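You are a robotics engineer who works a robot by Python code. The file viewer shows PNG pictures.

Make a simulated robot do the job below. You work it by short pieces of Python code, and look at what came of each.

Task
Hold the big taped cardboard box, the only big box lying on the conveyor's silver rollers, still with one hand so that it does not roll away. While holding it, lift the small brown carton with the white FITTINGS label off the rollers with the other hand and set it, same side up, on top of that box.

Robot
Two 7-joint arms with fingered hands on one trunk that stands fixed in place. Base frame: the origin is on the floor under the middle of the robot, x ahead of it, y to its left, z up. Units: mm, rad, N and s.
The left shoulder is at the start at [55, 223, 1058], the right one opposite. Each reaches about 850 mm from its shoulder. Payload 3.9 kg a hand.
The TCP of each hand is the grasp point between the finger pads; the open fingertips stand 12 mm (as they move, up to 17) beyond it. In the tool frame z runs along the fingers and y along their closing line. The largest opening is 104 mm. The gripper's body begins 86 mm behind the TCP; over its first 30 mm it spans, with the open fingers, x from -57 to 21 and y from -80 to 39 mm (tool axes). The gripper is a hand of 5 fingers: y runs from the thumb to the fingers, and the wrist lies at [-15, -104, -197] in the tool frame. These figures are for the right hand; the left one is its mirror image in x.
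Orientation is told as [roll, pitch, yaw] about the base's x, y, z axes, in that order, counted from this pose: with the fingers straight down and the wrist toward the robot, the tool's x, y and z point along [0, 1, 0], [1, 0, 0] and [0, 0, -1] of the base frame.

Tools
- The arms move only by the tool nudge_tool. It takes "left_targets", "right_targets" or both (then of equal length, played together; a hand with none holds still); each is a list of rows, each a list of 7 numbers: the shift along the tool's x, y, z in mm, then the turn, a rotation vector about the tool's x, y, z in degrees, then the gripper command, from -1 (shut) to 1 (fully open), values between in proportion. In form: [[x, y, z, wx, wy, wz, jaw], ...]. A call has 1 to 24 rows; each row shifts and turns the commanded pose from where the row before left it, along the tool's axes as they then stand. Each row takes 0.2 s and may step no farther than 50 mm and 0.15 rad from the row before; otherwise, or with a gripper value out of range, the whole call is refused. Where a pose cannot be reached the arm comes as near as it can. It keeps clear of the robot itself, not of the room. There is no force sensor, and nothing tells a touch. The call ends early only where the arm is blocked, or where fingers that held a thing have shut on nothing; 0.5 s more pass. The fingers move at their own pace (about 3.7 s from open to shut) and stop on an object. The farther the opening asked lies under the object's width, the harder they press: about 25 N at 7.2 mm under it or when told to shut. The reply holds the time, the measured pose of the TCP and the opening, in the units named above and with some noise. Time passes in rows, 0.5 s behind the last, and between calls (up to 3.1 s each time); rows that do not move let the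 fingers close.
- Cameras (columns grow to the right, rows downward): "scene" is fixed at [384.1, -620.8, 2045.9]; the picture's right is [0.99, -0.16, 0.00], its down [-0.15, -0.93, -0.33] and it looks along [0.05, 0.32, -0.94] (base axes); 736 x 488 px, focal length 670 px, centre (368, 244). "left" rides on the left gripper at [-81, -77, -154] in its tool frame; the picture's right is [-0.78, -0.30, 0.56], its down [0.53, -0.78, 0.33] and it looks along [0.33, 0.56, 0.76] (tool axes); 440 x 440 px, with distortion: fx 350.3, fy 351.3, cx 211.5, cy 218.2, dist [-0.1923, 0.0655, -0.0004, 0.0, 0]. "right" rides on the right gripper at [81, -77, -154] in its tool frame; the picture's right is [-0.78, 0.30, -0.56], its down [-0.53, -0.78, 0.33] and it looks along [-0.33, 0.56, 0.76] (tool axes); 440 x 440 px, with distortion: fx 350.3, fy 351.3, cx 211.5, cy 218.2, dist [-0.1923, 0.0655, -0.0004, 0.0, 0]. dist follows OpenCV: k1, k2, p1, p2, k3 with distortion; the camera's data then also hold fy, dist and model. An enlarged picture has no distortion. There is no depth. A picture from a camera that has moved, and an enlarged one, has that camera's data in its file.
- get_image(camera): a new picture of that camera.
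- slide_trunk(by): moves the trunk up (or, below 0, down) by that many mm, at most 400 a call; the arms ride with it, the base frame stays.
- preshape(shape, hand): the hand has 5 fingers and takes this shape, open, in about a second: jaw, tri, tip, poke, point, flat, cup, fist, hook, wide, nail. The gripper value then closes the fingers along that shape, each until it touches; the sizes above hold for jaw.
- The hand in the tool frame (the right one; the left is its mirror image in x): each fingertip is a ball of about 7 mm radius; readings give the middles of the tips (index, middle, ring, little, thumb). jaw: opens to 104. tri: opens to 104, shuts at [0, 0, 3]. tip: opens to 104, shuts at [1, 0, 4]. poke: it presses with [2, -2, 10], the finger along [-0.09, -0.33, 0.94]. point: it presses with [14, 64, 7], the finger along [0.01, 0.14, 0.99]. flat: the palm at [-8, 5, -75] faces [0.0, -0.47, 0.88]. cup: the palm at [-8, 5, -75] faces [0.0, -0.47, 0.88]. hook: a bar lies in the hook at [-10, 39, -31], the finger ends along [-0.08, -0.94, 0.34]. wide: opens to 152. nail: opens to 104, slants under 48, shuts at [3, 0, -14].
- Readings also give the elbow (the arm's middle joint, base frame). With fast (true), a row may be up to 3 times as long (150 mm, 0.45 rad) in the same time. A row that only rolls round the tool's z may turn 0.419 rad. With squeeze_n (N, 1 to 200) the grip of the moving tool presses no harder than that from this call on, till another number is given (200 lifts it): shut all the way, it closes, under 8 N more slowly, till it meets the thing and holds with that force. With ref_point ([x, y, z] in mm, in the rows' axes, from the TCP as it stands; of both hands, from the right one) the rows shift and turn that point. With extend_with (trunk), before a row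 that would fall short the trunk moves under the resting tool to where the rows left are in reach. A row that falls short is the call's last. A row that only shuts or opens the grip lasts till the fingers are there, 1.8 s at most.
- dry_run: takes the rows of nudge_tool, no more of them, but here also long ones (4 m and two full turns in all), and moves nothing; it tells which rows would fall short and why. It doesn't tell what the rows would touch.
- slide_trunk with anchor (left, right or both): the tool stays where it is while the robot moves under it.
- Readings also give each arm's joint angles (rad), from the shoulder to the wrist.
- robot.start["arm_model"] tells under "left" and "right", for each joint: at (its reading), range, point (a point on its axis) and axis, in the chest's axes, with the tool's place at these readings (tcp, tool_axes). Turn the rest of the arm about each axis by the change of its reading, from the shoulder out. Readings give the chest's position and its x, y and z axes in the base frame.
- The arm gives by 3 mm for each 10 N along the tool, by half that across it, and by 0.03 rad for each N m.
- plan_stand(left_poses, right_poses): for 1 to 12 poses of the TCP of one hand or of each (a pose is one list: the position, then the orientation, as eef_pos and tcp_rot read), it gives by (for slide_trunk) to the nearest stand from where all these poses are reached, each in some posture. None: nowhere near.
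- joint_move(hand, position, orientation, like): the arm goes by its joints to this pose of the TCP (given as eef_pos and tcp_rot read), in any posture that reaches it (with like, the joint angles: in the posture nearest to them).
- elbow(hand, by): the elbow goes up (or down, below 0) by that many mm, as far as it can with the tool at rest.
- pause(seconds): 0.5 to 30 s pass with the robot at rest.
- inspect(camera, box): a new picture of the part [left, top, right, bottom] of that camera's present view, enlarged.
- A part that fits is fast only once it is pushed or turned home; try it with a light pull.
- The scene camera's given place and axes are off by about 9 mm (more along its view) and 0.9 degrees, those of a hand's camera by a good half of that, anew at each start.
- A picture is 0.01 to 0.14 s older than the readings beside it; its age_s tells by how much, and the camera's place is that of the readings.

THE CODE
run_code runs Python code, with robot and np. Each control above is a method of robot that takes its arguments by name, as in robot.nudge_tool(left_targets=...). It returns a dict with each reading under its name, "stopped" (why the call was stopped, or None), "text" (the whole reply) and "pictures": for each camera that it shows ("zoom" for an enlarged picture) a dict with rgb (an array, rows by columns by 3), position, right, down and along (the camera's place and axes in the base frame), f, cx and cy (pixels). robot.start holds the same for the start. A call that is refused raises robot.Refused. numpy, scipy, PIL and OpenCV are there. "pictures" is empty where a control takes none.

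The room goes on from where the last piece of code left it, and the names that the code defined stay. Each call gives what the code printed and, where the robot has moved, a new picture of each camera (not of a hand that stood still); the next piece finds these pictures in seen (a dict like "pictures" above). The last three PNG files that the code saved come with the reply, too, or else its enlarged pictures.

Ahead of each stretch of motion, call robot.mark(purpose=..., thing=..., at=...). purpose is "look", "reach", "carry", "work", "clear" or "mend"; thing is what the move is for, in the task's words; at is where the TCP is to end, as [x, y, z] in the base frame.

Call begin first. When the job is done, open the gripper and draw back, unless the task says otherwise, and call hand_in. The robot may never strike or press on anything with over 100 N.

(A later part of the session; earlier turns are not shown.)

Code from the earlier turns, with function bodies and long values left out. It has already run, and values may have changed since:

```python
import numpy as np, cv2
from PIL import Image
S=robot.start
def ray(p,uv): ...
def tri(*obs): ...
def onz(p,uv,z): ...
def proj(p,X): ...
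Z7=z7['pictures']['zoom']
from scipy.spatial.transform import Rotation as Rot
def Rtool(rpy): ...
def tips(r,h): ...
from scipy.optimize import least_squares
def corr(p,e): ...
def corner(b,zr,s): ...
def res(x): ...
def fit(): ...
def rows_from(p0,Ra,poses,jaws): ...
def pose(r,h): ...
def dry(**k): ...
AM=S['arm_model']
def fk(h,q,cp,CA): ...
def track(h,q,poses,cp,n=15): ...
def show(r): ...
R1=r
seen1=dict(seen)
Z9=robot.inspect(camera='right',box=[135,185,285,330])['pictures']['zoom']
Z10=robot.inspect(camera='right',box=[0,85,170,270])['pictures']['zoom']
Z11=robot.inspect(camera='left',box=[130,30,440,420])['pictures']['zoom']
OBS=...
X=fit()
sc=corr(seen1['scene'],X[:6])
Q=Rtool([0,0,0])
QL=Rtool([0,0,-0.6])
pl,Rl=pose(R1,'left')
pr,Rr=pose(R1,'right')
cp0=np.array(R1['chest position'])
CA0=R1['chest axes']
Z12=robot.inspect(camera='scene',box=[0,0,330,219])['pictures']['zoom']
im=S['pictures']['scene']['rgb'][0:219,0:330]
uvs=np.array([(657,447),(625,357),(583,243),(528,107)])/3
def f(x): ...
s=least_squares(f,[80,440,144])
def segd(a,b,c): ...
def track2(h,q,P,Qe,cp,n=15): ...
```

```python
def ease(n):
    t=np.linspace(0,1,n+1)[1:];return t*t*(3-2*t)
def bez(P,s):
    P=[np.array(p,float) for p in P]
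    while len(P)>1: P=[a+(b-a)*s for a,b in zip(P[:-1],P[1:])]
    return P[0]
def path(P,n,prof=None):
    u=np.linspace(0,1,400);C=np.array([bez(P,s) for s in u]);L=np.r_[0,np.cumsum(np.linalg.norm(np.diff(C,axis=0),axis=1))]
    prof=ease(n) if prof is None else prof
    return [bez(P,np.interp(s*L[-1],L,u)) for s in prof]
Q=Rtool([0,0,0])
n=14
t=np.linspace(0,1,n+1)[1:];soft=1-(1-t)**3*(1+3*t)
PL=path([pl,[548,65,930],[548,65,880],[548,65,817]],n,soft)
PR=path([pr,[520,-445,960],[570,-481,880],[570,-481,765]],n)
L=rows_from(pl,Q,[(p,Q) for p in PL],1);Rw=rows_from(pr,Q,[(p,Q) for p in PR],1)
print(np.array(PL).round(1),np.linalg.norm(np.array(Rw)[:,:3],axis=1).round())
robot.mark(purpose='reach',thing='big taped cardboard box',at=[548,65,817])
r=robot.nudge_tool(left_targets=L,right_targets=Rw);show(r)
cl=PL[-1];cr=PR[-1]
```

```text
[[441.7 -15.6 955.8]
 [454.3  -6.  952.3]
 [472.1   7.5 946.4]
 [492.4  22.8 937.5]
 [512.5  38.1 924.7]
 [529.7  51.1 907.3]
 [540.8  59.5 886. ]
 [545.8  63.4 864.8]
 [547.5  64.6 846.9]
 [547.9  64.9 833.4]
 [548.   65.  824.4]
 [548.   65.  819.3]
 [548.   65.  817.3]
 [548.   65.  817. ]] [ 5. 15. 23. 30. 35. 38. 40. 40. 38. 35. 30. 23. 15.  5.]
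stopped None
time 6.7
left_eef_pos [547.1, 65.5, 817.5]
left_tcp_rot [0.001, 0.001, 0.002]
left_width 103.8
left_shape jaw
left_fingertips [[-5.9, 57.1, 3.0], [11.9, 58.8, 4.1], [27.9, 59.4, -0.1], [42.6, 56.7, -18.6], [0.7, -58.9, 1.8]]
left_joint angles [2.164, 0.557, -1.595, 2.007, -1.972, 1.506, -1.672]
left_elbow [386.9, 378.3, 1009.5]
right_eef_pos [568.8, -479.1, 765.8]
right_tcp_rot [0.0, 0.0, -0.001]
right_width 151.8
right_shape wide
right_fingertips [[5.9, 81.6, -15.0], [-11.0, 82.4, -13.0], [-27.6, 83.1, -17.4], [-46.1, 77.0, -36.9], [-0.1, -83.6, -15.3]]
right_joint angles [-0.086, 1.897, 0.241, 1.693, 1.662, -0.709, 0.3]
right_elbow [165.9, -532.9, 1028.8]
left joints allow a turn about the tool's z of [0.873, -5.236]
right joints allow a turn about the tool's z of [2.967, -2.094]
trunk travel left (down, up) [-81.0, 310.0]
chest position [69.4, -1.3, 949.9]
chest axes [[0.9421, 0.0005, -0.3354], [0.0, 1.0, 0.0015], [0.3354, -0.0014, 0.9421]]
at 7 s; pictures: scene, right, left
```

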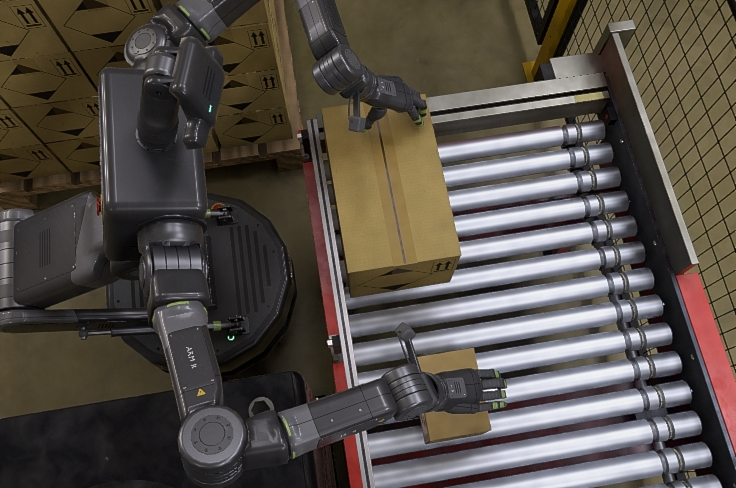

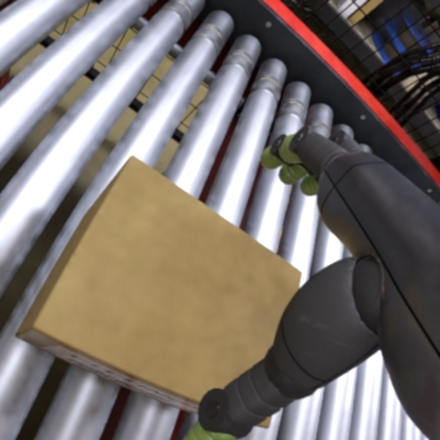

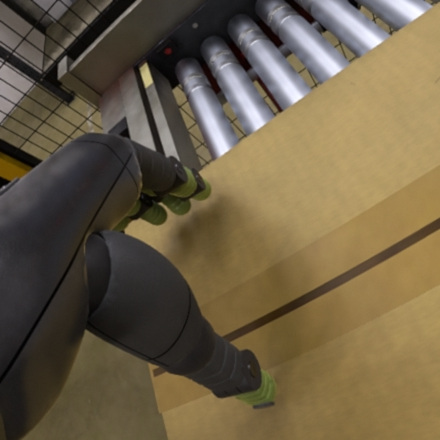

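```python
R2=r;seen2=dict(seen)
for cam,k,n in (('left',12,'a.png'),('right',6,'b.png')):
    p=seen2[cam];q=corr(p,X[k:k+6]);im=cv2.resize(p['rgb'],None,fx=2.5,fy=2.5,interpolation=cv2.INTER_CUBIC)
    b=X[24:30] if cam=='left' else X[18:24]
    for a_,b_ in [((1,1,1),(1,-1,1)),((0,1,1),(0,-1,1)),((-1,1,1),(1,1,1)),((-1,1,1),(-1,-1,1)),((-1,-1,1),(1,-1,1))]:
        for s in np.linspace(0,1,25):
            P=corner(b,X[30],np.array(a_)*(1-s)+np.array(b_)*s)
            if (P-q['position'])@q['along']>50:
                uv=(proj(q,P)+.5)*2.5-.5
                if np.all(np.abs(uv)<2000): cv2.circle(im,tuple(int(round(a)) for a in uv),2,(255,0,0),-1)
    Image.fromarray(im).save(n)
```

```text
at 7 s; pictures: a.png, b.png
```

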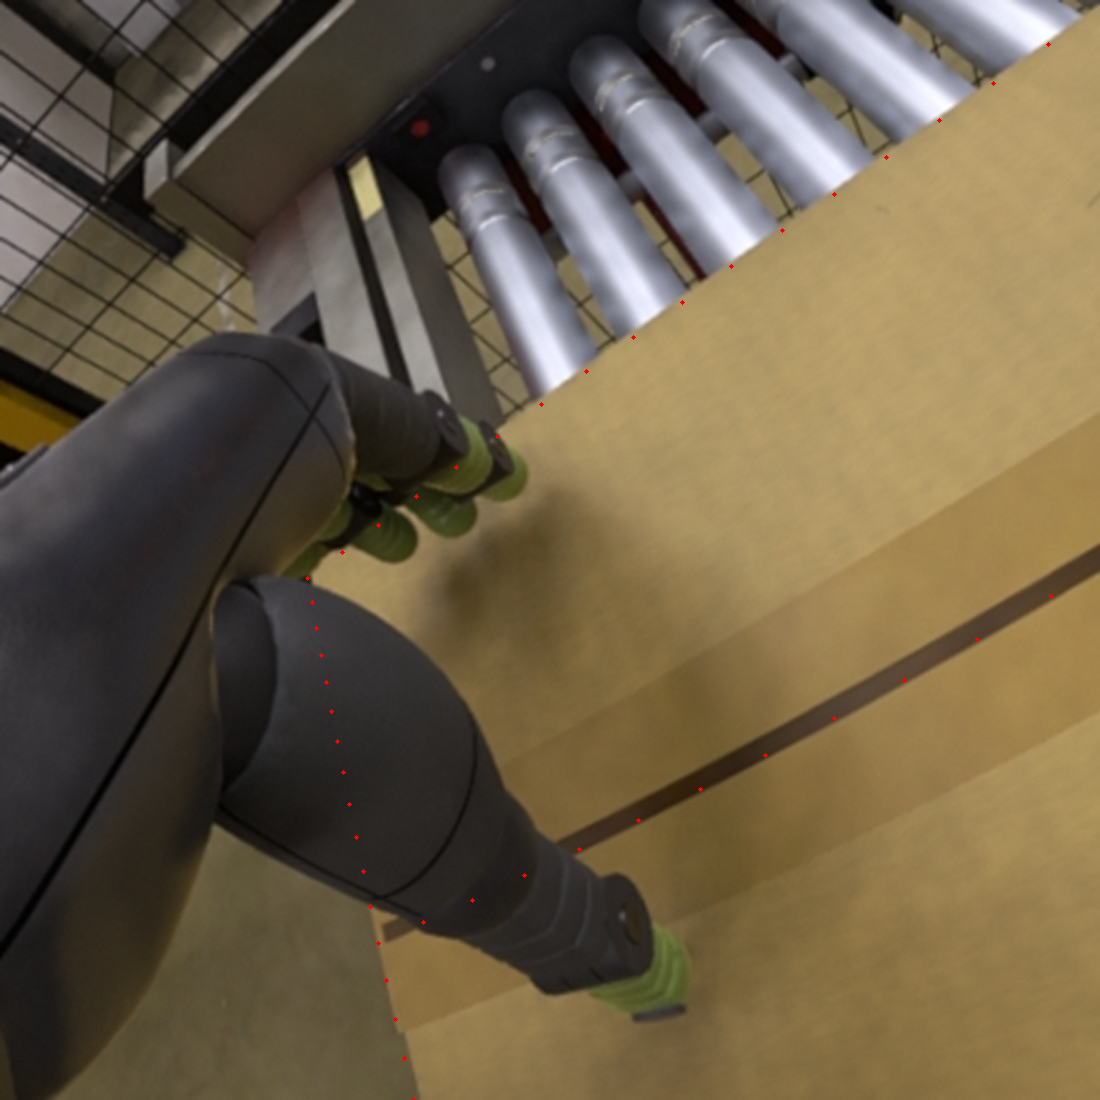

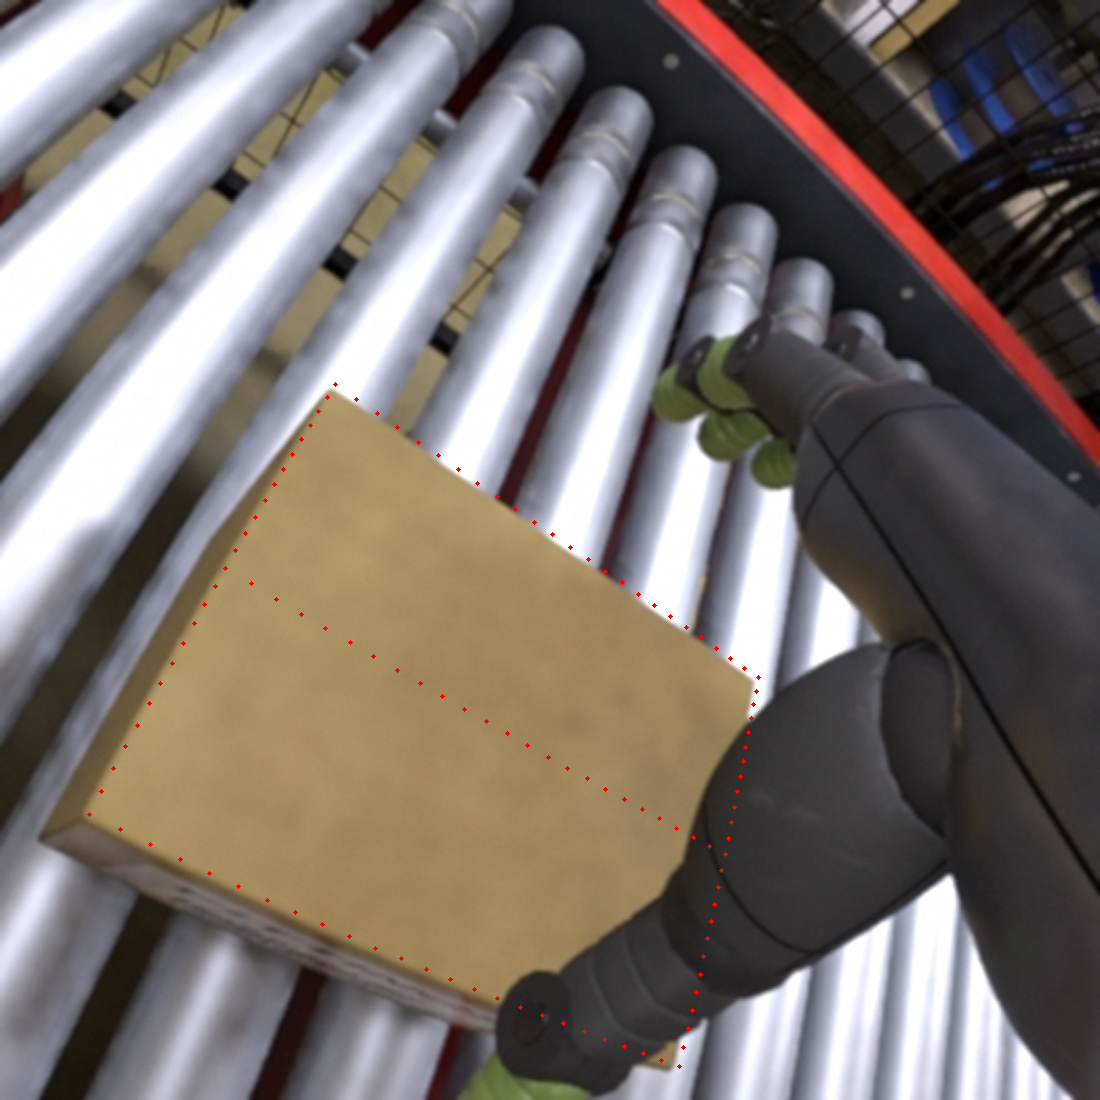

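```python
def u25(u,v): return ((u+.5)/2.5-.5,(v+.5)/2.5-.5)
pR=seen2['right'];pL=seen2['left']
OBS+=[('r',pR,'c',(1,1,1),u25(331,388)),('r',pR,'c',(1,-1,1),u25(755,681)),('r',pR,'c',(-1,-1,1),u25(672,1070)),('r',pR,'c',(-1,1,1),u25(82,819)),('r',pR,'c',(-1,1,0),u25(39,838)),
('l',pL,'b',(0,1,1),u25(378,937))]
LINES=[('l',pL,'b',(1,1,1),(1,-1,1),u25(560,384)),('l',pL,'b',(1,1,1),(1,-1,1),u25(940,112)),('l',pL,'b',(0,1,1),(0,-1,1),u25(1050,586)),('l',pL,'b',(0,1,1),(0,-1,1),u25(700,780))]
res0=res
def res(x):
    r=list(res0(x));E={'s':x[0:6],'r':x[6:12],'l':x[12:18]}
    for cam,p,o,a,b,uv in LINES:
        bb=x[18:24] if o=='c' else x[24:30];A=corner(bb,x[30],a);B=corner(bb,x[30],b)
        o_,d=ray(corr(p,E[cam]),uv);nn=np.cross(d,B-A);r.append((A-o_)@nn/np.linalg.norm(nn))
    return np.array(r)
X=fit()
q=corr(pL,X[12:18]);print([ (proj(q,t)*2.5).round() for t in tips(R2,'left')])
q=corr(pR,X[6:12]);print([ (proj(q,t)*2.5).round() for t in tips(R2,'right')])
```

```text
cams [[-1.075 -0.538 -1.924  0.01  -0.001  0.   ]
 [-2.012 -1.472 -2.403 -0.012 -0.004  0.004]
 [-0.718  1.044 -2.273  0.005 -0.005 -0.009]]
carton [ 568.632 -486.54    -0.001  118.196  158.223  115.851] [1.742 1.7   0.004 0.63  0.699 1.173]
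box [519.22  -51.673  -0.005 224.05  369.042 187.213] [1.415 1.738 0.003 0.937 1.512 1.971]
zr 620.6276397739624 3.216840247494141 tops 736.4786323847056 807.8409127226537
[-0.2 -0.1 -0.2  1.1 -0.1  0.  -0.7 -0.5 -0.6 -2.4 -0.8  0.9 -0.2  0.3 -0.6  0.9 -1.1 -1.9 -0.5  0.7 -0.7  0.2  0.2  0.4  0.4 -0.2  0.3 -0.4  0.5
 -1.5  0.2 -0.3  0.  -0.2  0.5  0.7 -0.  -0.3 -1.3  0.2 -0.1 -0.1  0.6 -0.5  0.5 -0.6 -0.2  0.4 -0.2  0.9 -0.7  1.   0.3  0.8  0.4  0.8 -0.1 -1.2
 -0.1  0.1  0.1 -0.3 -0.9 -0.7  0.2 -0.6 -0.5 -0.1 -0.3 -0.  -0.3  0.3 -0.5  0.3  0.1 -0.4 -0.3  0.3  0.5  0.2  0.3  0.5  0.9 -0.2  0.1 -0.2 -0.8
  0.2 -0.7 -1.   0.  -0.3  0.4  0.2 -0.1 -0.2  0.1 -0.4  0.6 -0.2  0.3 -0.4 -0.1  0.8 -0.2  0.2  0.2  0.3  0.4  0.3]
[array([497., 505.]), array([446., 539.]), array([391., 563.]), array([304., 578.]), array([629., 981.])]
[array([651., 395.]), array([693., 434.]), array([749., 461.]), array([848., 489.]), array([ 455., 1113.])]
at 7 s; pictures: none, as the robot has not moved
```

```python
out=[]
for p,rr,h,box in ((pL,R2,'left',(110,140,230,260)),(S['pictures']['right'],S,'right',(215,140,335,260)),(pR,R2,'right',(240,105,360,225)),(pL,R2,'left',(190,320,310,440)),(S['pictures']['right'],S,'right',(140,320,260,440)),(pR,R2,'right',(150,320,270,440))):
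    im=cv2.resize(p['rgb'][box[1]:box[3],box[0]:box[2]],None,fx=4,fy=4,interpolation=cv2.INTER_CUBIC)
    im=(255*(im/255.)**0.7).astype(np.uint8)
    for t in tips(rr,h):
        uv=proj(p,t);rad=7*350/np.linalg.norm(t-p['position'])*4
        c=(uv-box[:2]+.5)*4-.5
        cv2.circle(im,tuple(int(round(a)) for a in c),int(rad),(255,0,0),1)
    print(h,[proj(p,t).round(1) for t in tips(rr,h)])
    out.append(im)
Image.fromarray(np.vstack([np.hstack(out[:3]),np.hstack(out[3:])])).save('a.png')
```

```text
left [array([195.4, 202. ]), array([175. , 215.7]), array([153. , 225.9]), array([117.8, 232.2]), array([250.5, 394.3])]
right [array([229.1, 197.8]), array([247.8, 211.6]), array([271.9, 224. ]), array([306.3, 229.1]), array([171.8, 390.6])]
right [array([256.6, 159.6]), array([273.7, 175.5]), array([296.1, 186.4]), array([336.2, 197.8]), array([174. , 450.8])]
left [array([195.4, 202. ]), array([175. , 215.7]), array([153. , 225.9]), array([117.8, 232.2]), array([250.5, 394.3])]
right [array([229.1, 197.8]), array([247.8, 211.6]), array([271.9, 224. ]), array([306.3, 229.1]), array([171.8, 390.6])]
right [array([256.6, 159.6]), array([273.7, 175.5]), array([296.1, 186.4]), array([336.2, 197.8]), array([174. , 450.8])]
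at 7 s; pictures: a.png
```

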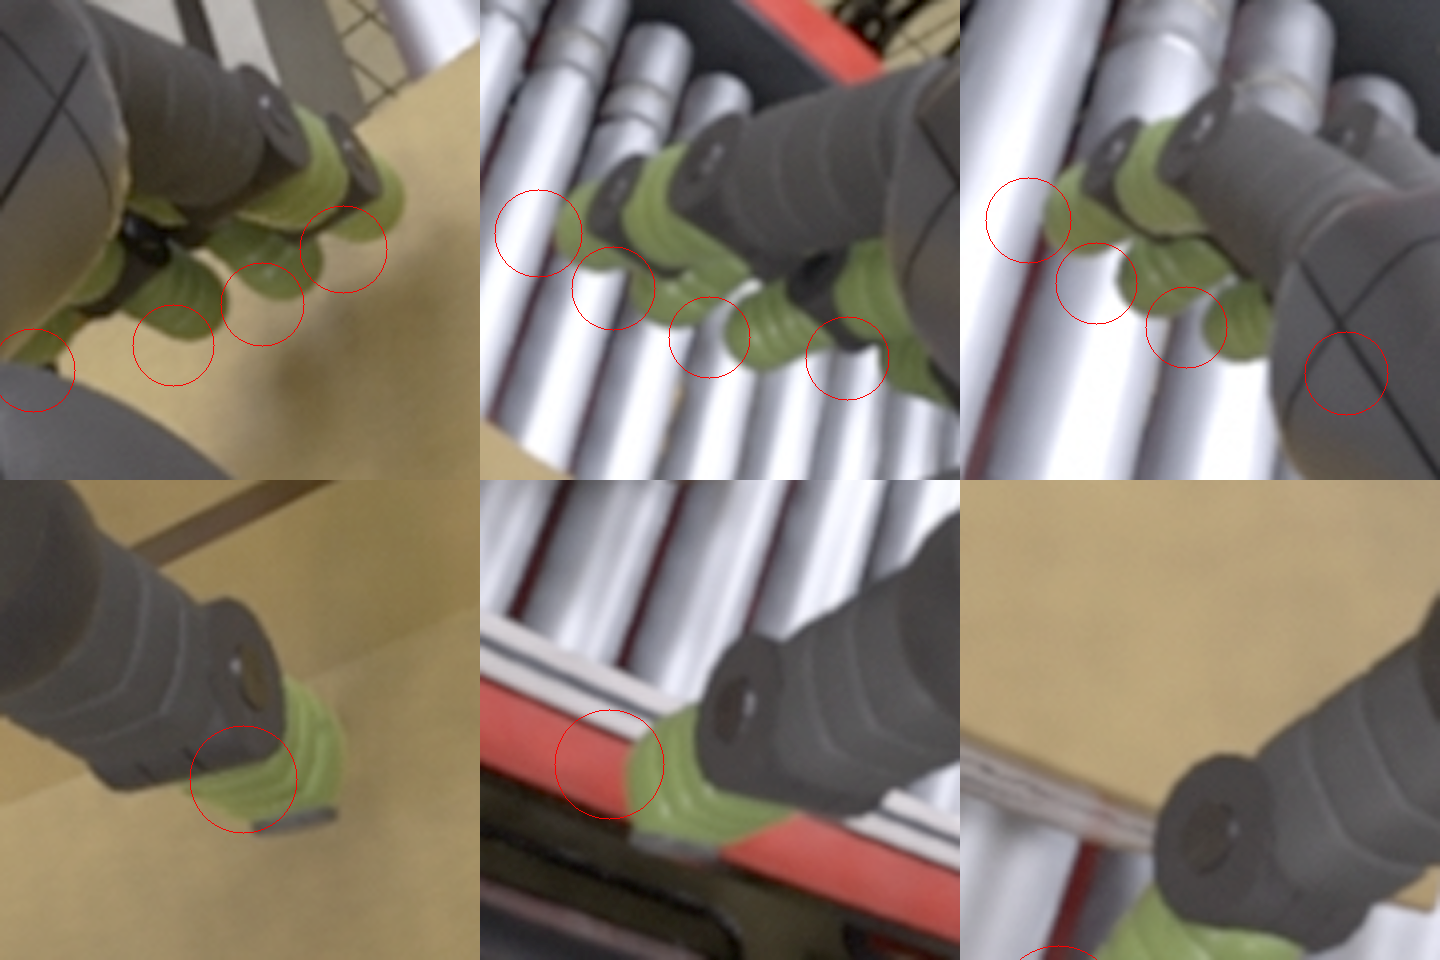

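```python
def u4(u,v,b): return ((u+.5)/4-.5+b[0],(v+.5)/4-.5+b[1])
tl=tips(R2,'left');tr0=tips(S,'right');tr=tips(R2,'right');pR0=S['pictures']['right']
OBS+=[('l',pL,'p',tl[0],u4(360,198,(110,140))),('l',pL,'p',tl[1],u4(282,258,(110,140))),('l',pL,'p',tl[2],u4(187,299,(110,140))),('l',pL,'p',tl[4],u4(288,285,(190,320))),
('r',pR0,'p',tr0[0],u4(120,226,(215,140))),('r',pR0,'p',tr0[1],u4(193,285,(215,140))),('r',pR0,'p',tr0[2],u4(286,330,(215,140))),('r',pR0,'p',tr0[4],u4(200,307,(140,320))),
('r',pR,'p',tr[0],u4(127,211,(240,105))),('r',pR,'p',tr[2],u4(283,322,(240,105)))]
X=fit()
```

```text
cams [[-0.029  1.089  2.415  0.012 -0.002 -0.002]
 [-8.138 -2.171  1.169 -0.012 -0.005  0.003]
 [-2.077  6.531  3.669  0.005 -0.004 -0.011]]
carton [ 569.592 -482.664    0.001  118.395  158.51   116.094] [1.2   1.067 0.003 0.622 0.691 1.16 ]
box [519.326 -46.651  -0.003 224.507 370.509 187.374] [1.033 1.013 0.002 0.923 1.455 1.922]
zr 613.7771574634767 2.2720633002788366 tops 729.8716042524527 801.1513957390086
[-0.   0.2  0.3  1.3 -0.2 -0.2 -2.7 -0.7  0.3 -2.4 -0.9  0.5 -0.7  2.2  0.9  1.  -0.8 -2.2 -0.5  0.5 -0.8  0.2  0.1  0.2  0.4 -0.4  0.2 -0.2  0.5
 -1.3  0.2 -0.3  0.2 -0.3  0.6  0.7  0.1 -0.3 -1.2  0.1 -0.1 -0.1  0.6 -0.6  0.2 -0.7 -0.2  0.3 -0.1  0.7 -0.5  1.2  0.2  0.5  0.3  0.7 -0.2 -1.1
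 -0.4  0.2 -0.  -0.3 -0.8 -1.1  0.4 -0.4 -0.   0.1 -0.3  0.6 -0.3  0.5 -0.5  0.3  0.2 -0.3 -0.3  0.4  0.5  0.2  0.2  0.5  0.9 -0.3 -0.1 -0.3 -1.
  0.3 -0.8 -0.8  0.3 -0.5  0.7  0.  -0.1 -0.2 -0.1 -0.5  0.4 -0.4  0.3 -0.5 -0.   0.7  0.2 -0.   0.2  1.3 -0.3  1.   0.1  1.  -1.5 -0.8 -0.3  0.3
 -0.3 -0.1 -0.   0.3  0.4 -1.2 -0.1  0.4 -0.1  0.   0.4  0.6  0.1  0.1]
at 7 s; pictures: none, as the robot has not moved
```

```python
robot.mark(purpose='work',thing='big taped cardboard box',at=[548,65,808])
PL=[np.array([548,65,z]) for z in (813,810,808)]
r=robot.nudge_tool(left_targets=rows_from(cl,Q,[(p,Q) for p in PL],1));show(r);cl=PL[-1]
```

```text
stopped None
time 7.7
left_eef_pos [547.2, 66.6, 811.5]
left_tcp_rot [0.001, 0.0, 0.002]
left_width 103.7
left_shape jaw
left_fingertips [[-5.9, 57.1, 3.0], [11.9, 58.8, 4.1], [27.9, 59.4, -0.1], [42.6, 56.7, -18.6], [0.7, -58.9, 1.8]]
left_joint angles [2.15, 0.56, -1.604, 2.016, -1.993, 1.499, -1.662]
left_elbow [383.0, 380.9, 1006.1]
right_eef_pos [568.1, -478.4, 765.9]
right_tcp_rot [0.002, 0.0, -0.001]
right_width 151.8
right_shape wide
right_fingertips [[5.9, 81.6, -15.0], [-11.0, 82.4, -13.0], [-27.6, 83.1, -17.4], [-46.1, 77.0, -36.9], [-0.1, -83.6, -15.3]]
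right_joint angles [-0.087, 1.897, 0.241, 1.695, 1.662, -0.709, 0.302]
right_elbow [165.9, -532.9, 1028.8]
left joints allow a turn about the tool's z of [0.873, -5.236]
trunk travel left (down, up) [-81.0, 310.0]
chest position [68.9, -1.3, 950.1]
chest axes [[0.9423, 0.0005, -0.3349], [0.0, 1.0, 0.0016], [0.3349, -0.0015, 0.9423]]
at 8 s; pictures: scene, left
```

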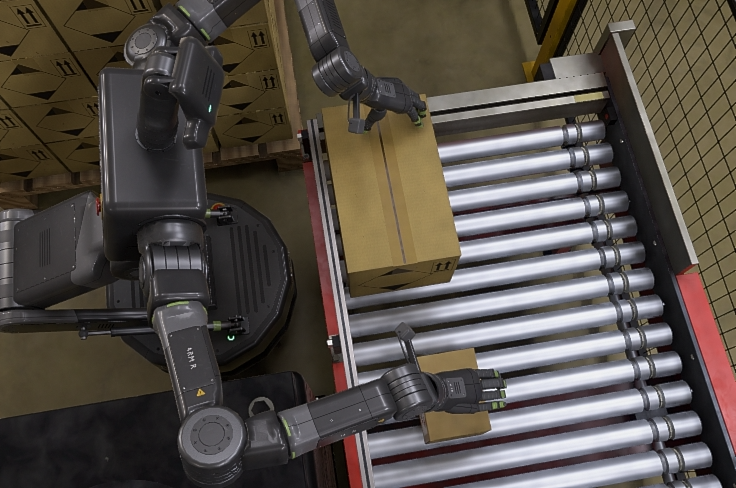

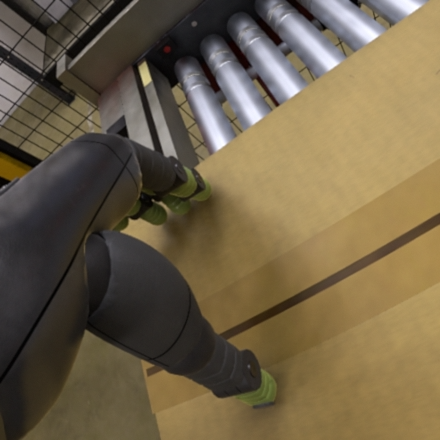

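```python
R3=r;seen3=dict(seen)
print('before',seen2['left']['position'],seen2['left']['along'],'now',seen['left']['position'],seen['left']['along'])
for i in range(3):
    g=robot.get_image(camera='left');print(g['pictures']['left']['position'],g['pictures']['left']['along'],g['text'][:200])
a=robot.inspect(camera='left',box=[120,150,240,270])
b=robot.inspect(camera='scene',box=[335,70,445,145])
```

```text
before [471.4 -17.  973.4] [ 0.553  0.337 -0.762] now [470.3 -14.5 966.2] [ 0.557  0.335 -0.76 ]
[470.3 -14.5 966.2] [ 0.557  0.335 -0.76 ] taken
[470.3 -14.5 966.2] [ 0.557  0.335 -0.76 ] taken
[470.3 -14.5 966.2] [ 0.557  0.335 -0.76 ] taken
at 8 s; pictures: 040_zoom.png, 041_zoom.png
```

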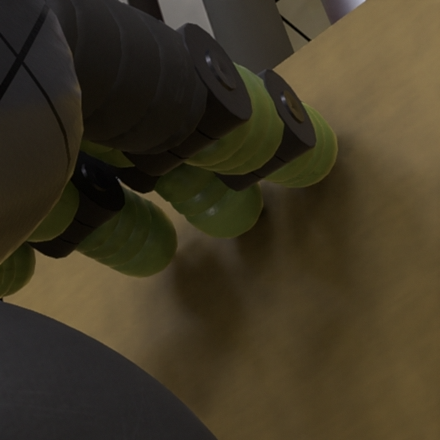

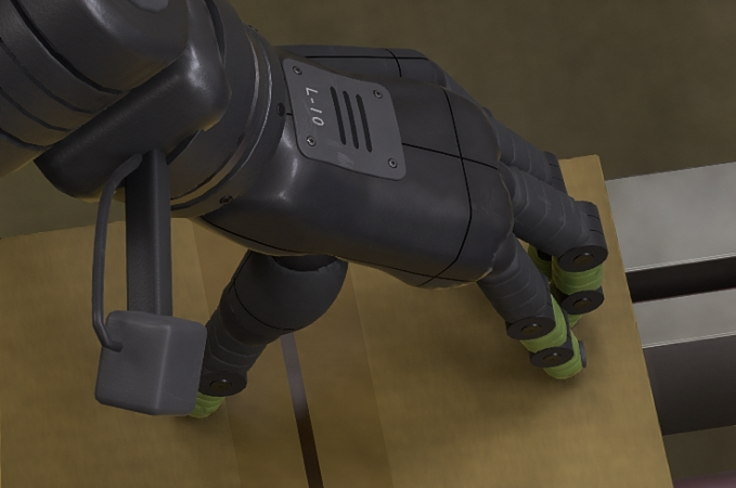

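```python
for rr in (R2,R3): print(fk('left',rr['left_joint angles'],np.array(R3['chest position']),R3['chest axes'])[0])
Zb=corr(b['pictures']['zoom'],X[:6]);Lc=corr(seen3['left'],X[12:18]);p3,Q3=pose(R3,'left')
Za=corr(a['pictures']['zoom'],X[12:18])
for n,o in (('thumb IP disc',((Lc,(253.5,368)),(Zb,(220,385)))),('index PIP disc',((Za,(222,70)),(Zb,(530,329)))),('index DIP disc',((Za,(292,108)),(Zb,(551,357)))),('thumb MCP',((Lc,(178,340)),(Zb,(258,322)))),('blob',((Lc,(138,287)),(Zb,(295,275))))):
    P,e=tri(*o);print(n,(Q3.T@(P-p3)).round(1),e)
# outline of thumb inner side on the plane x=0 (tool frame)
def onplane(p,rr,h,uv,x=0):
    P,Qq=pose(rr,h);o,d=ray(p,uv);o=Qq.T@(o-P);d=Qq.T@d
    return (o+d*(x-o[0])/d[0]).round(1)
print('jaw',[onplane(Lc,R3,'left',uv) for uv in [(276,390),(262,370),(255,352),(240,350),(215,332),(198,305),(180,270),(150,243),(115,231)]])
Rc=corr(pR,X[6:12])
print('wide',[onplane(Rc,R2,'right',uv) for uv in [(186,436),(198,418),(205,392),(225,385),(262,360),(277,330),(290,298),(320,272),(355,257)]])
print('wide discs',onplane(Rc,R2,'right',(213,409),8),onplane(Rc,R2,'right',(300,139),15),onplane(Rc,R2,'right',(278,143),14))
```

```text
[546.126  67.296 819.213]
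[546.104  67.814 811.621]
thumb IP disc [-15.2 -56.3 -28.1] [0.2, 0.2]
index PIP disc [-17.2  41.4 -37.8] [0.4, 0.4]
index DIP disc [-15.   50.1 -14.3] [0.3, 0.3]
thumb MCP [-12.2 -45.  -62.1] [2.0, 2.0]
blob [-11.3 -31.8 -78.9] [1.3, 1.3]
jaw [array([  0. , -62. ,  19.9]), array([  0. , -51.5,  12.2]), array([  0. , -42.1,  11.6]), array([  0. , -41.7,  -3.4]), array([  0. , -34.3, -20.6]), array([  0. , -22.5, -27.8]), array([  0. ,  -6.4, -34.2]), array([  0. ,   2.1, -51.3]), array([  0. ,   0.4, -71.1])]
wide [array([  0. , -78.8,  -4.1]), array([  0. , -70.2,  -9. ]), array([  0. , -58.6,  -8.1]), array([  0. , -54.7, -21.6]), array([  0. , -43.9, -41.2]), array([  0. , -31.7, -46. ]), array([  0. , -18.2, -49.6]), array([  0. ,  -9.5, -63.8]), array([  0. ,  -7.3, -79.9])]
wide discs [  8.  -66.4 -29.9] [ 15.   64.3 -52. ] [ 14.   77.5 -30.8]
at 8 s; pictures: none, as the robot has not moved
```

```python
print('middle PIP',onplane(Zb,R3,'left',(583,259),2),'DIP',onplane(Zb,R3,'left',(583,299),3))
print('index PIP',onplane(Zb,R3,'left',(530,329),-17),'DIP',onplane(Zb,R3,'left',(551,357),-15))
print('wide thumb IP',onplane(Rc,R2,'right',(213,409),15))
c=robot.inspect(camera='scene',box=[395,335,525,455])
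```

```text
middle PIP [  2.   61.5 -43. ] DIP [  3.   63.7 -16.6]
index PIP [-17.   41.4 -38.2] DIP [-15.   50.1 -15. ]
wide thumb IP [ 15.  -67.5 -40.2]
at 8 s; pictures: 042_zoom.png
```

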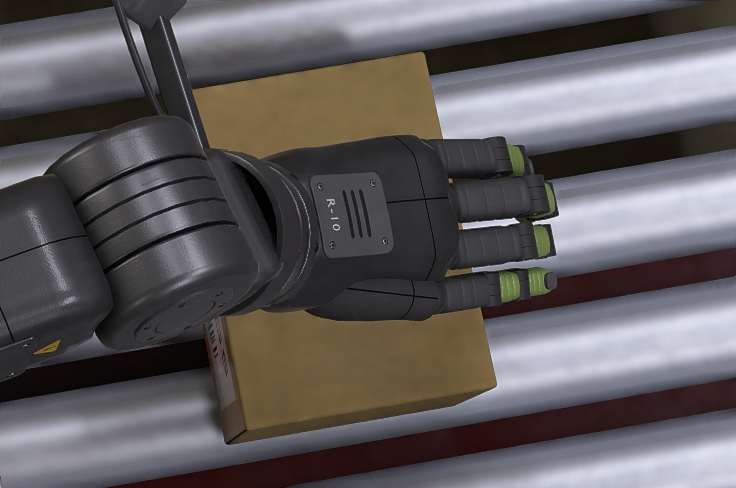

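```python
robot.mark(purpose='reach',thing='small brown carton with the FITTINGS label',at=[571,-478,701])
n=6;e=ease(n)
gr=np.array([571.3,-478.3,700.7]);gl=np.array([548,65,805.5])
PR=[cr+(gr-cr)*s for s in e]+[gr]*2;PL=[cl+(gl-cl)*s for s in e]+[gl]*2
J=[1,1,1,1,0.95,0.9,-1,-1]
r=robot.nudge_tool(left_targets=rows_from(cl,Q,[(p,Q) for p in PL],1),right_targets=rows_from(cr,Q,[(p,Q) for p in PR],J));show(r);cl=gl;cr=gr;R4=r
```

```text
stopped None
time 14.6
left_eef_pos [547.9, 66.7, 809.6]
left_tcp_rot [0.002, -0.012, 0.004]
left_width 103.9
left_shape jaw
left_fingertips [[-5.9, 57.1, 3.0], [11.9, 58.8, 4.1], [27.9, 59.4, -0.1], [42.6, 56.7, -18.6], [0.7, -58.9, 1.8]]
left_joint angles [2.147, 0.559, -1.609, 2.019, -2.011, 1.497, -1.655]
left_elbow [385.8, 377.7, 1007.7]
right_eef_pos [567.9, -475.7, 704.7]
right_tcp_rot [0.001, 0.008, 0.001]
right_width 146.9
right_shape wide
right_fingertips [[5.7, 77.7, -10.5], [-11.2, 78.8, -9.7], [-27.8, 76.0, -10.4], [-44.0, 72.4, -30.7], [0.0, -82.3, -12.9]]
right_joint angles [-0.272, 1.92, 0.241, 1.689, 1.58, -0.539, 0.387]
right_elbow [185.9, -530.0, 1021.5]
left joints allow a turn about the tool's z of [0.873, -5.236]
right joints allow a turn about the tool's z of [0.0, 0.0]
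trunk travel left (down, up) [-81.0, 310.0]
chest position [67.2, -2.1, 950.1]
chest axes [[0.9427, 0.0003, -0.3336], [0.0, 1.0, 0.001], [0.3336, -0.0009, 0.9427]]
at 15 s; pictures: scene, right
```

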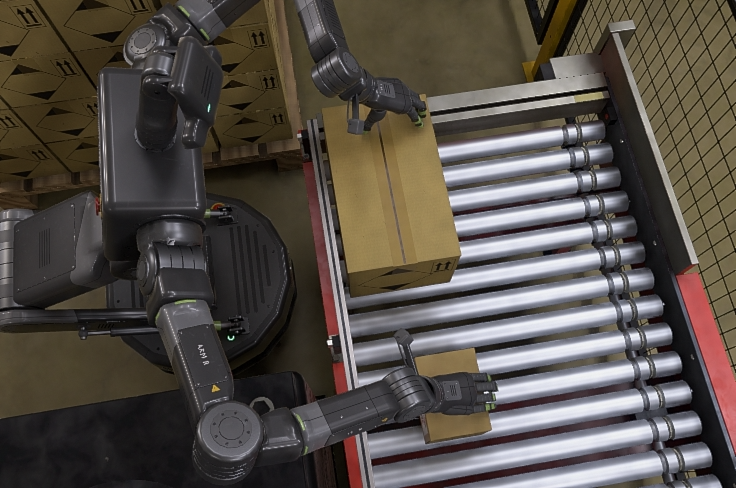

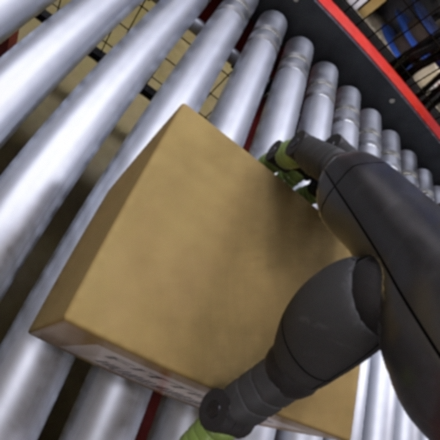

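```python
print(R4['text']);seen4=dict(seen)
a=robot.inspect(camera='right',box=[230,110,350,230])
b=robot.inspect(camera='right',box=[160,290,310,440])
c=robot.inspect(camera='scene',box=[395,335,525,455])
print(fk('right',R4['right_joint angles'],np.array(R4['chest position']),R4['chest axes'])[0],fk('right',R3['right_joint angles'],np.array(R3['chest position']),R3['chest axes'])[0])
q=corr(seen4['right'],X[6:12])
for s,uv in (((1,1,1),(184,103)),((-1,1,1),(64,318)),((-1,1,0),(29,332))): print(proj(q,corner(X[18:24],X[30],s)),uv)
```

```text
time: 14.6
left_eef_pos: [547.9, 66.7, 809.6]
left_tcp_rot: [0.002, -0.012, 0.004]
left_width: 103.9
left_shape: jaw
left_fingertips: [[-5.9, 57.1, 3.0], [11.9, 58.8, 4.1], [27.9, 59.4, -0.1], [42.6, 56.7, -18.6], [0.7, -58.9, 1.8]]
left_joint angles: [2.147, 0.559, -1.609, 2.019, -2.011, 1.497, -1.655]
left_elbow: [385.8, 377.7, 1007.7]
right_eef_pos: [567.9, -475.7, 704.7]
right_tcp_rot: [0.001, 0.008, 0.001]
right_width: 146.9
right_shape: wide
right_fingertips: [[5.7, 77.7, -10.5], [-11.2, 78.8, -9.7], [-27.8, 76.0, -10.4], [-44.0, 72.4, -30.7], [0.0, -82.3, -12.9]]
right_joint angles: [-0.272, 1.92, 0.241, 1.689, 1.58, -0.539, 0.387]
right_elbow: [185.9, -530.0, 1021.5]
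left joints allow a turn about the tool's z of: [0.873, -5.236]
right joints allow a turn about the tool's z of: [0.0, 0.0]
trunk travel left (down, up): [-81.0, 310.0]
chest position: [67.2, -2.1, 950.1]
chest axes: [[0.9427, 0.0003, -0.3336], [0.0, 1.0, 0.001], [0.3336, -0.0009, 0.9427]]
[ 567.161 -475.478  706.84 ] [ 567.067 -476.535  767.128]
[184.612 102.414] (184, 103)
[ 65.161 319.323] (64, 318)
[ 29.099 332.884] (29, 332)
at 17 s; pictures: 045_zoom.png, 046_zoom.png, 047_zoom.png
```

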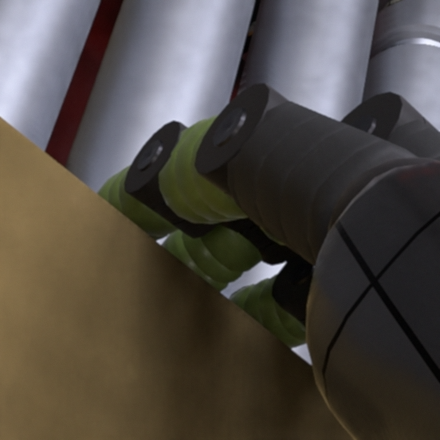

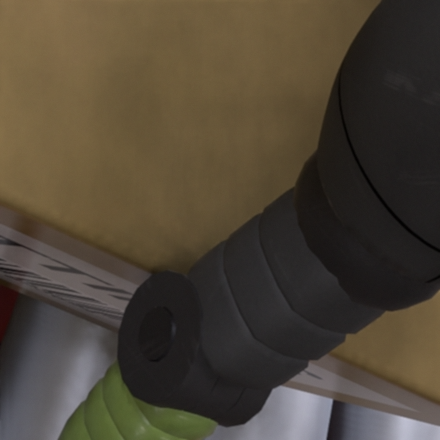

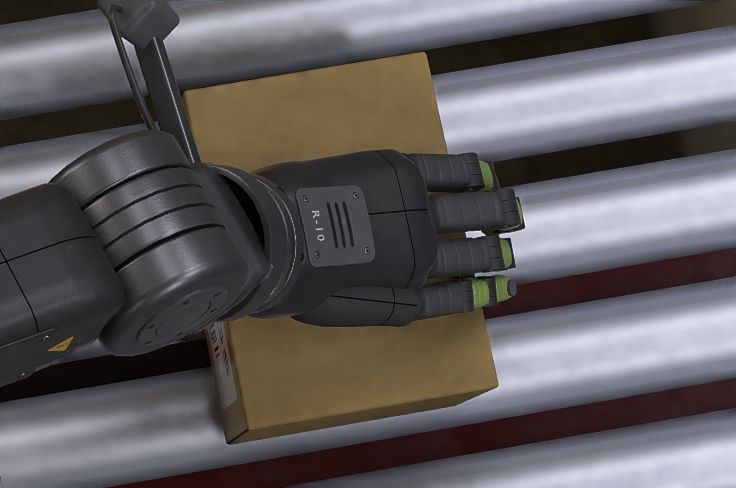

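```python
Z7c=corr(Z7,X[:6])
im=cv2.resize(Z7['rgb'][250:460,190:400],None,fx=4,fy=4,interpolation=cv2.INTER_CUBIC);im=(255*(im/255.)**0.6).astype(np.uint8)
P0,Q0=pose(S,'left')
for y in range(-80,1,10):
    for z in range(-90,21,10):
        uv=(proj(Z7c,P0+Q0@[0,y,z])-[190,250]+.5)*4
        cv2.circle(im,tuple(int(a) for a in uv),3 if (y==-60 or z==0) else 1,(255,0,0),-1)
Image.fromarray(im).save('a.png')
print([onplane(Z7c,S,'left',uv)[1:] for uv in [(268,432),(275,420),(290,405),(297,385),(310,365),(335,345),(365,320),(374,290)]])
```

```text
[array([-54.6,  11.4]), array([-51.7,   4.6]), array([-46.1,  -3.3]), array([-43. , -14.7]), array([-38. , -25.4]), array([-29.2, -35. ]), array([-18.9, -46.8]), array([-15.2, -62.8])]
at 17 s; pictures: a.png
```

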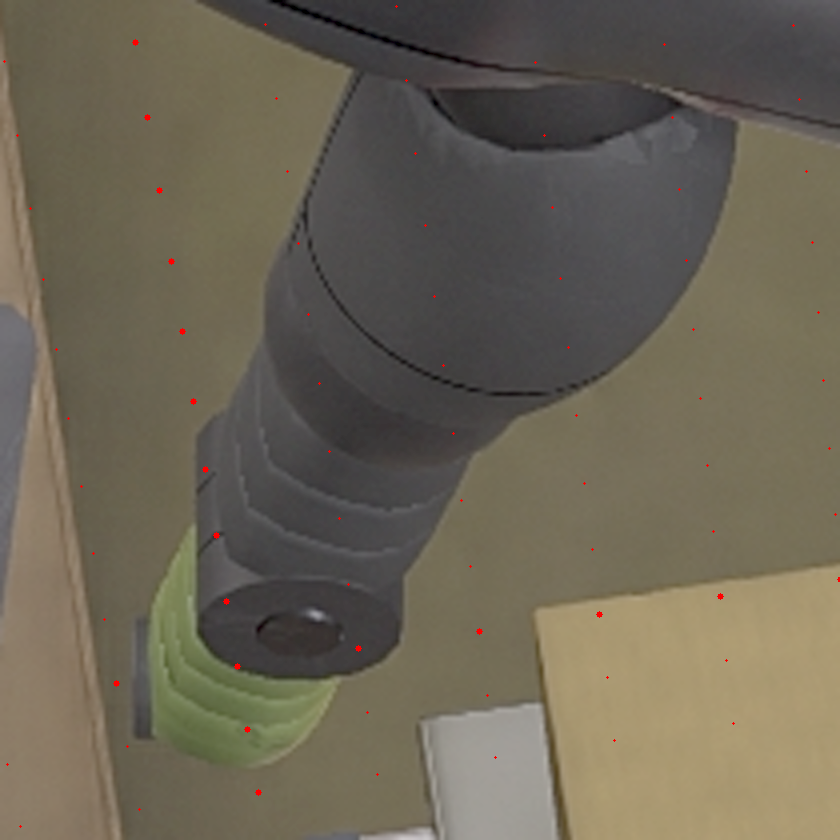

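```python
robot.mark(purpose='mend',thing='small brown carton with the FITTINGS label',at=[570,-478,715])
gr=np.array([570.0,-479.0,714.5])
PR=[cr+(gr-cr)*s for s in (0.3,0.8,1)]+[gr]*2
r=robot.nudge_tool(right_targets=rows_from(cr,Q,[(p,Q) for p in PR],[0.95,0.95,0.88,-1,-1]));show(r);cr=gr;R5=r
```

```text
stopped None
time 20.8
left_eef_pos [547.9, 66.6, 809.5]
left_tcp_rot [0.002, -0.012, 0.004]
left_width 103.8
left_shape jaw
left_fingertips [[-5.9, 57.1, 3.0], [11.9, 58.8, 4.1], [27.9, 59.4, -0.1], [42.6, 56.7, -18.6], [0.7, -58.9, 1.8]]
left_joint angles [2.149, 0.56, -1.607, 2.023, -2.009, 1.497, -1.653]
left_elbow [387.0, 382.0, 1004.3]
right_eef_pos [569.8, -477.1, 717.5]
right_tcp_rot [0.002, -0.005, 0.002]
right_width 118.7
right_shape wide
right_fingertips [[6.5, 66.1, -2.0], [-11.0, 65.2, 0.6], [-27.5, 65.2, -2.5], [-42.5, 56.9, -19.2], [-0.2, -63.1, -1.1]]
right_joint angles [-0.23, 1.908, 0.239, 1.695, 1.592, -0.567, 0.365]
right_elbow [180.6, -529.5, 1024.2]
right joints allow a turn about the tool's z of [3.142, -2.269]
trunk travel left (down, up) [-81.0, 310.0]
chest position [69.0, -0.5, 950.6]
chest axes [[0.9424, 0.0004, -0.3344], [0.0001, 1.0, 0.0015], [0.3344, -0.0014, 0.9424]]
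at 21 s; pictures: scene, right
```

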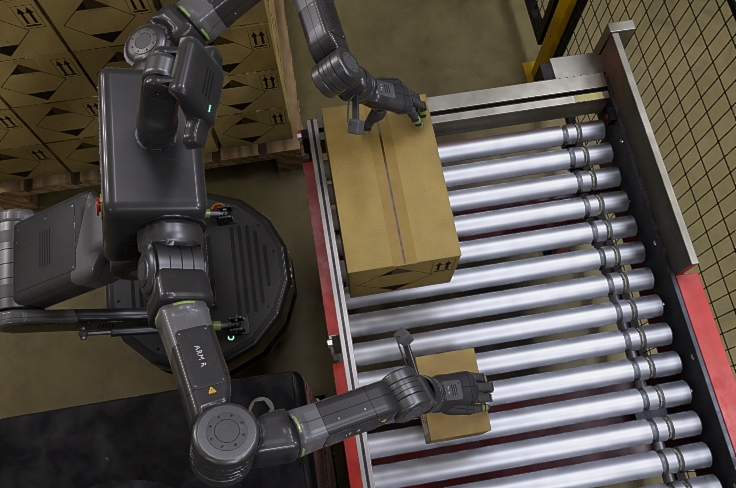

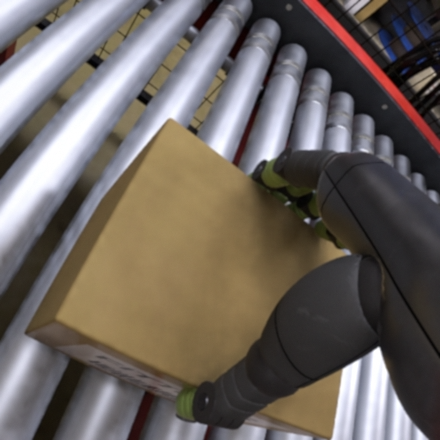

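```python
seen5=dict(seen)
robot.mark(purpose='carry',thing='small brown carton with the FITTINGS label',at=[515,-128,903])
gr=cr+[0,0,30]
PR=[cr+(gr-cr)*s for s in ease(5)]
r=robot.nudge_tool(right_targets=rows_from(cr,Q,[(p,Q) for p in PR],-1));show(r);cr=gr;R6=r
```

```text
stopped None
time 22.3
left_eef_pos [548.3, 66.7, 809.9]
left_tcp_rot [0.002, -0.014, 0.006]
left_width 104.0
left_shape jaw
left_fingertips [[-5.9, 57.1, 3.0], [11.9, 58.8, 4.1], [27.9, 59.4, -0.1], [42.6, 56.7, -18.6], [0.7, -58.9, 1.8]]
left_joint angles [2.15, 0.562, -1.607, 2.026, -2.009, 1.501, -1.651]
left_elbow [383.8, 382.0, 1002.4]
right_eef_pos [567.2, -476.5, 745.3]
right_tcp_rot [0.001, 0.003, -0.001]
right_width 115.9
right_shape wide
right_fingertips [[6.8, 68.1, -3.5], [-11.2, 66.1, -0.4], [-28.2, 66.3, -3.0], [-41.6, 56.1, -18.3], [1.7, -61.2, -0.9]]
right_joint angles [-0.136, 1.897, 0.241, 1.702, 1.628, -0.661, 0.333]
right_elbow [173.2, -530.2, 1026.0]
right joints allow a turn about the tool's z of [3.142, -2.094]
trunk travel left (down, up) [-81.0, 310.0]
chest position [69.1, -2.2, 951.6]
chest axes [[0.942, 0.0008, -0.3355], [0.0, 1.0, 0.0023], [0.3355, -0.0022, 0.942]]
at 22 s; pictures: scene, right
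```

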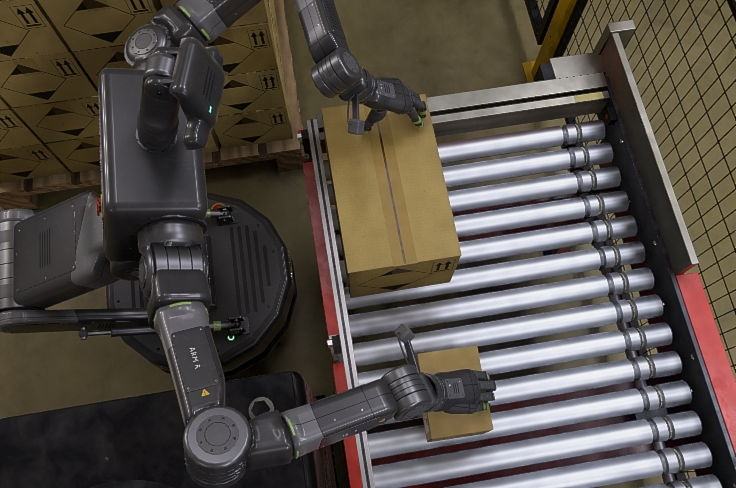

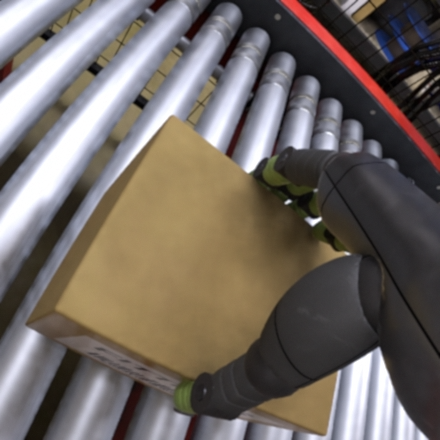

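```python
seen6=dict(seen)
g=robot.get_image(camera='right')['pictures']['right']
ims=[cv2.resize(p['rgb'][90:440,0:380],None,fx=2,fy=2,interpolation=cv2.INTER_CUBIC) for p in (seen6['right'],g)]
Image.fromarray(np.hstack(ims)).save('a.png')
dims=X[21:24]
def cpose(p,obs,c0):
    q=corr(p,X[6:12])
    def f(x):
        Rr_=Rot.from_rotvec(x[3:]).as_matrix()
        return np.concatenate([proj(q,x[:3]+Rr_@(np.array([s[0]/2,s[1]/2,s[2]-1])*dims))-uv for s,uv in obs])
    s=least_squares(f,np.r_[c0,0,0,0],x_scale='jac');return s.x,s.fun.round(1)
print(cpose(seen5['right'],[((1,1,1),(169,118)),((-1,1,1),(54,318)),((-1,1,0),(25,333)),((-1,-1,1),(332,438))],[570,-483,730]))
print(cpose(seen6['right'],[((1,1,1),(172,114)),((-1,1,1),(55,310)),((-1,1,0),(25,324)),((-1,-1,1),(326,435))],[570,-483,760]))
n=17
PR=path([cr,[570,-479,960],[545,-400,985],[520,-190,965],[517,-128,965],[517,-128,915]],n)
print(np.array(PR).round())
Rw=rows_from(cr,Q,[(p,Q) for p in PR],-1);print(np.linalg.norm(np.array(Rw)[:,:3],axis=1).round())
dry(right_targets=Rw)
```

```text
(array([ 570.744, -481.916,  727.375,   -0.01 ,    0.003,   -0.004]), array([ 0.2, -1.1,  0.1, -0.2,  0.7,  1.3, -1. ,  0.2]))
(array([ 573.209, -481.85 ,  755.136,    0.007,   -0.012,   -0.017]), array([ 0.5, -1. , -0.1, -0.2,  0.6,  1.4, -1. , -0. ]))
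[[ 570. -479.  750.]
 [ 570. -479.  764.]
 [ 570. -478.  787.]
 [ 569. -474.  817.]
 [ 567. -466.  851.]
 [ 563. -450.  888.]
 [ 557. -422.  920.]
 [ 550. -384.  943.]
 [ 543. -341.  956.]
 [ 536. -297.  962.]
 [ 531. -254.  963.]
 [ 526. -215.  961.]
 [ 522. -180.  956.]
 [ 519. -152.  947.]
 [ 517. -133.  934.]
 [ 517. -128.  920.]
 [ 517. -128.  915.]]
[ 5. 15. 23. 30. 36. 40. 43. 45. 46. 45. 43. 40. 36. 30. 23. 15.  5.]
every row is in reach
right fingertips at the last pose, as now bent (base frame): [[583.0, -120.0, 919.0], [582.0, -137.0, 916.0], [581.0, -154.0, 919.0], [571.0, -168.0, 934.0], [454.0, -124.0, 916.0]]
at 22 s; pictures: scene, a.png
```

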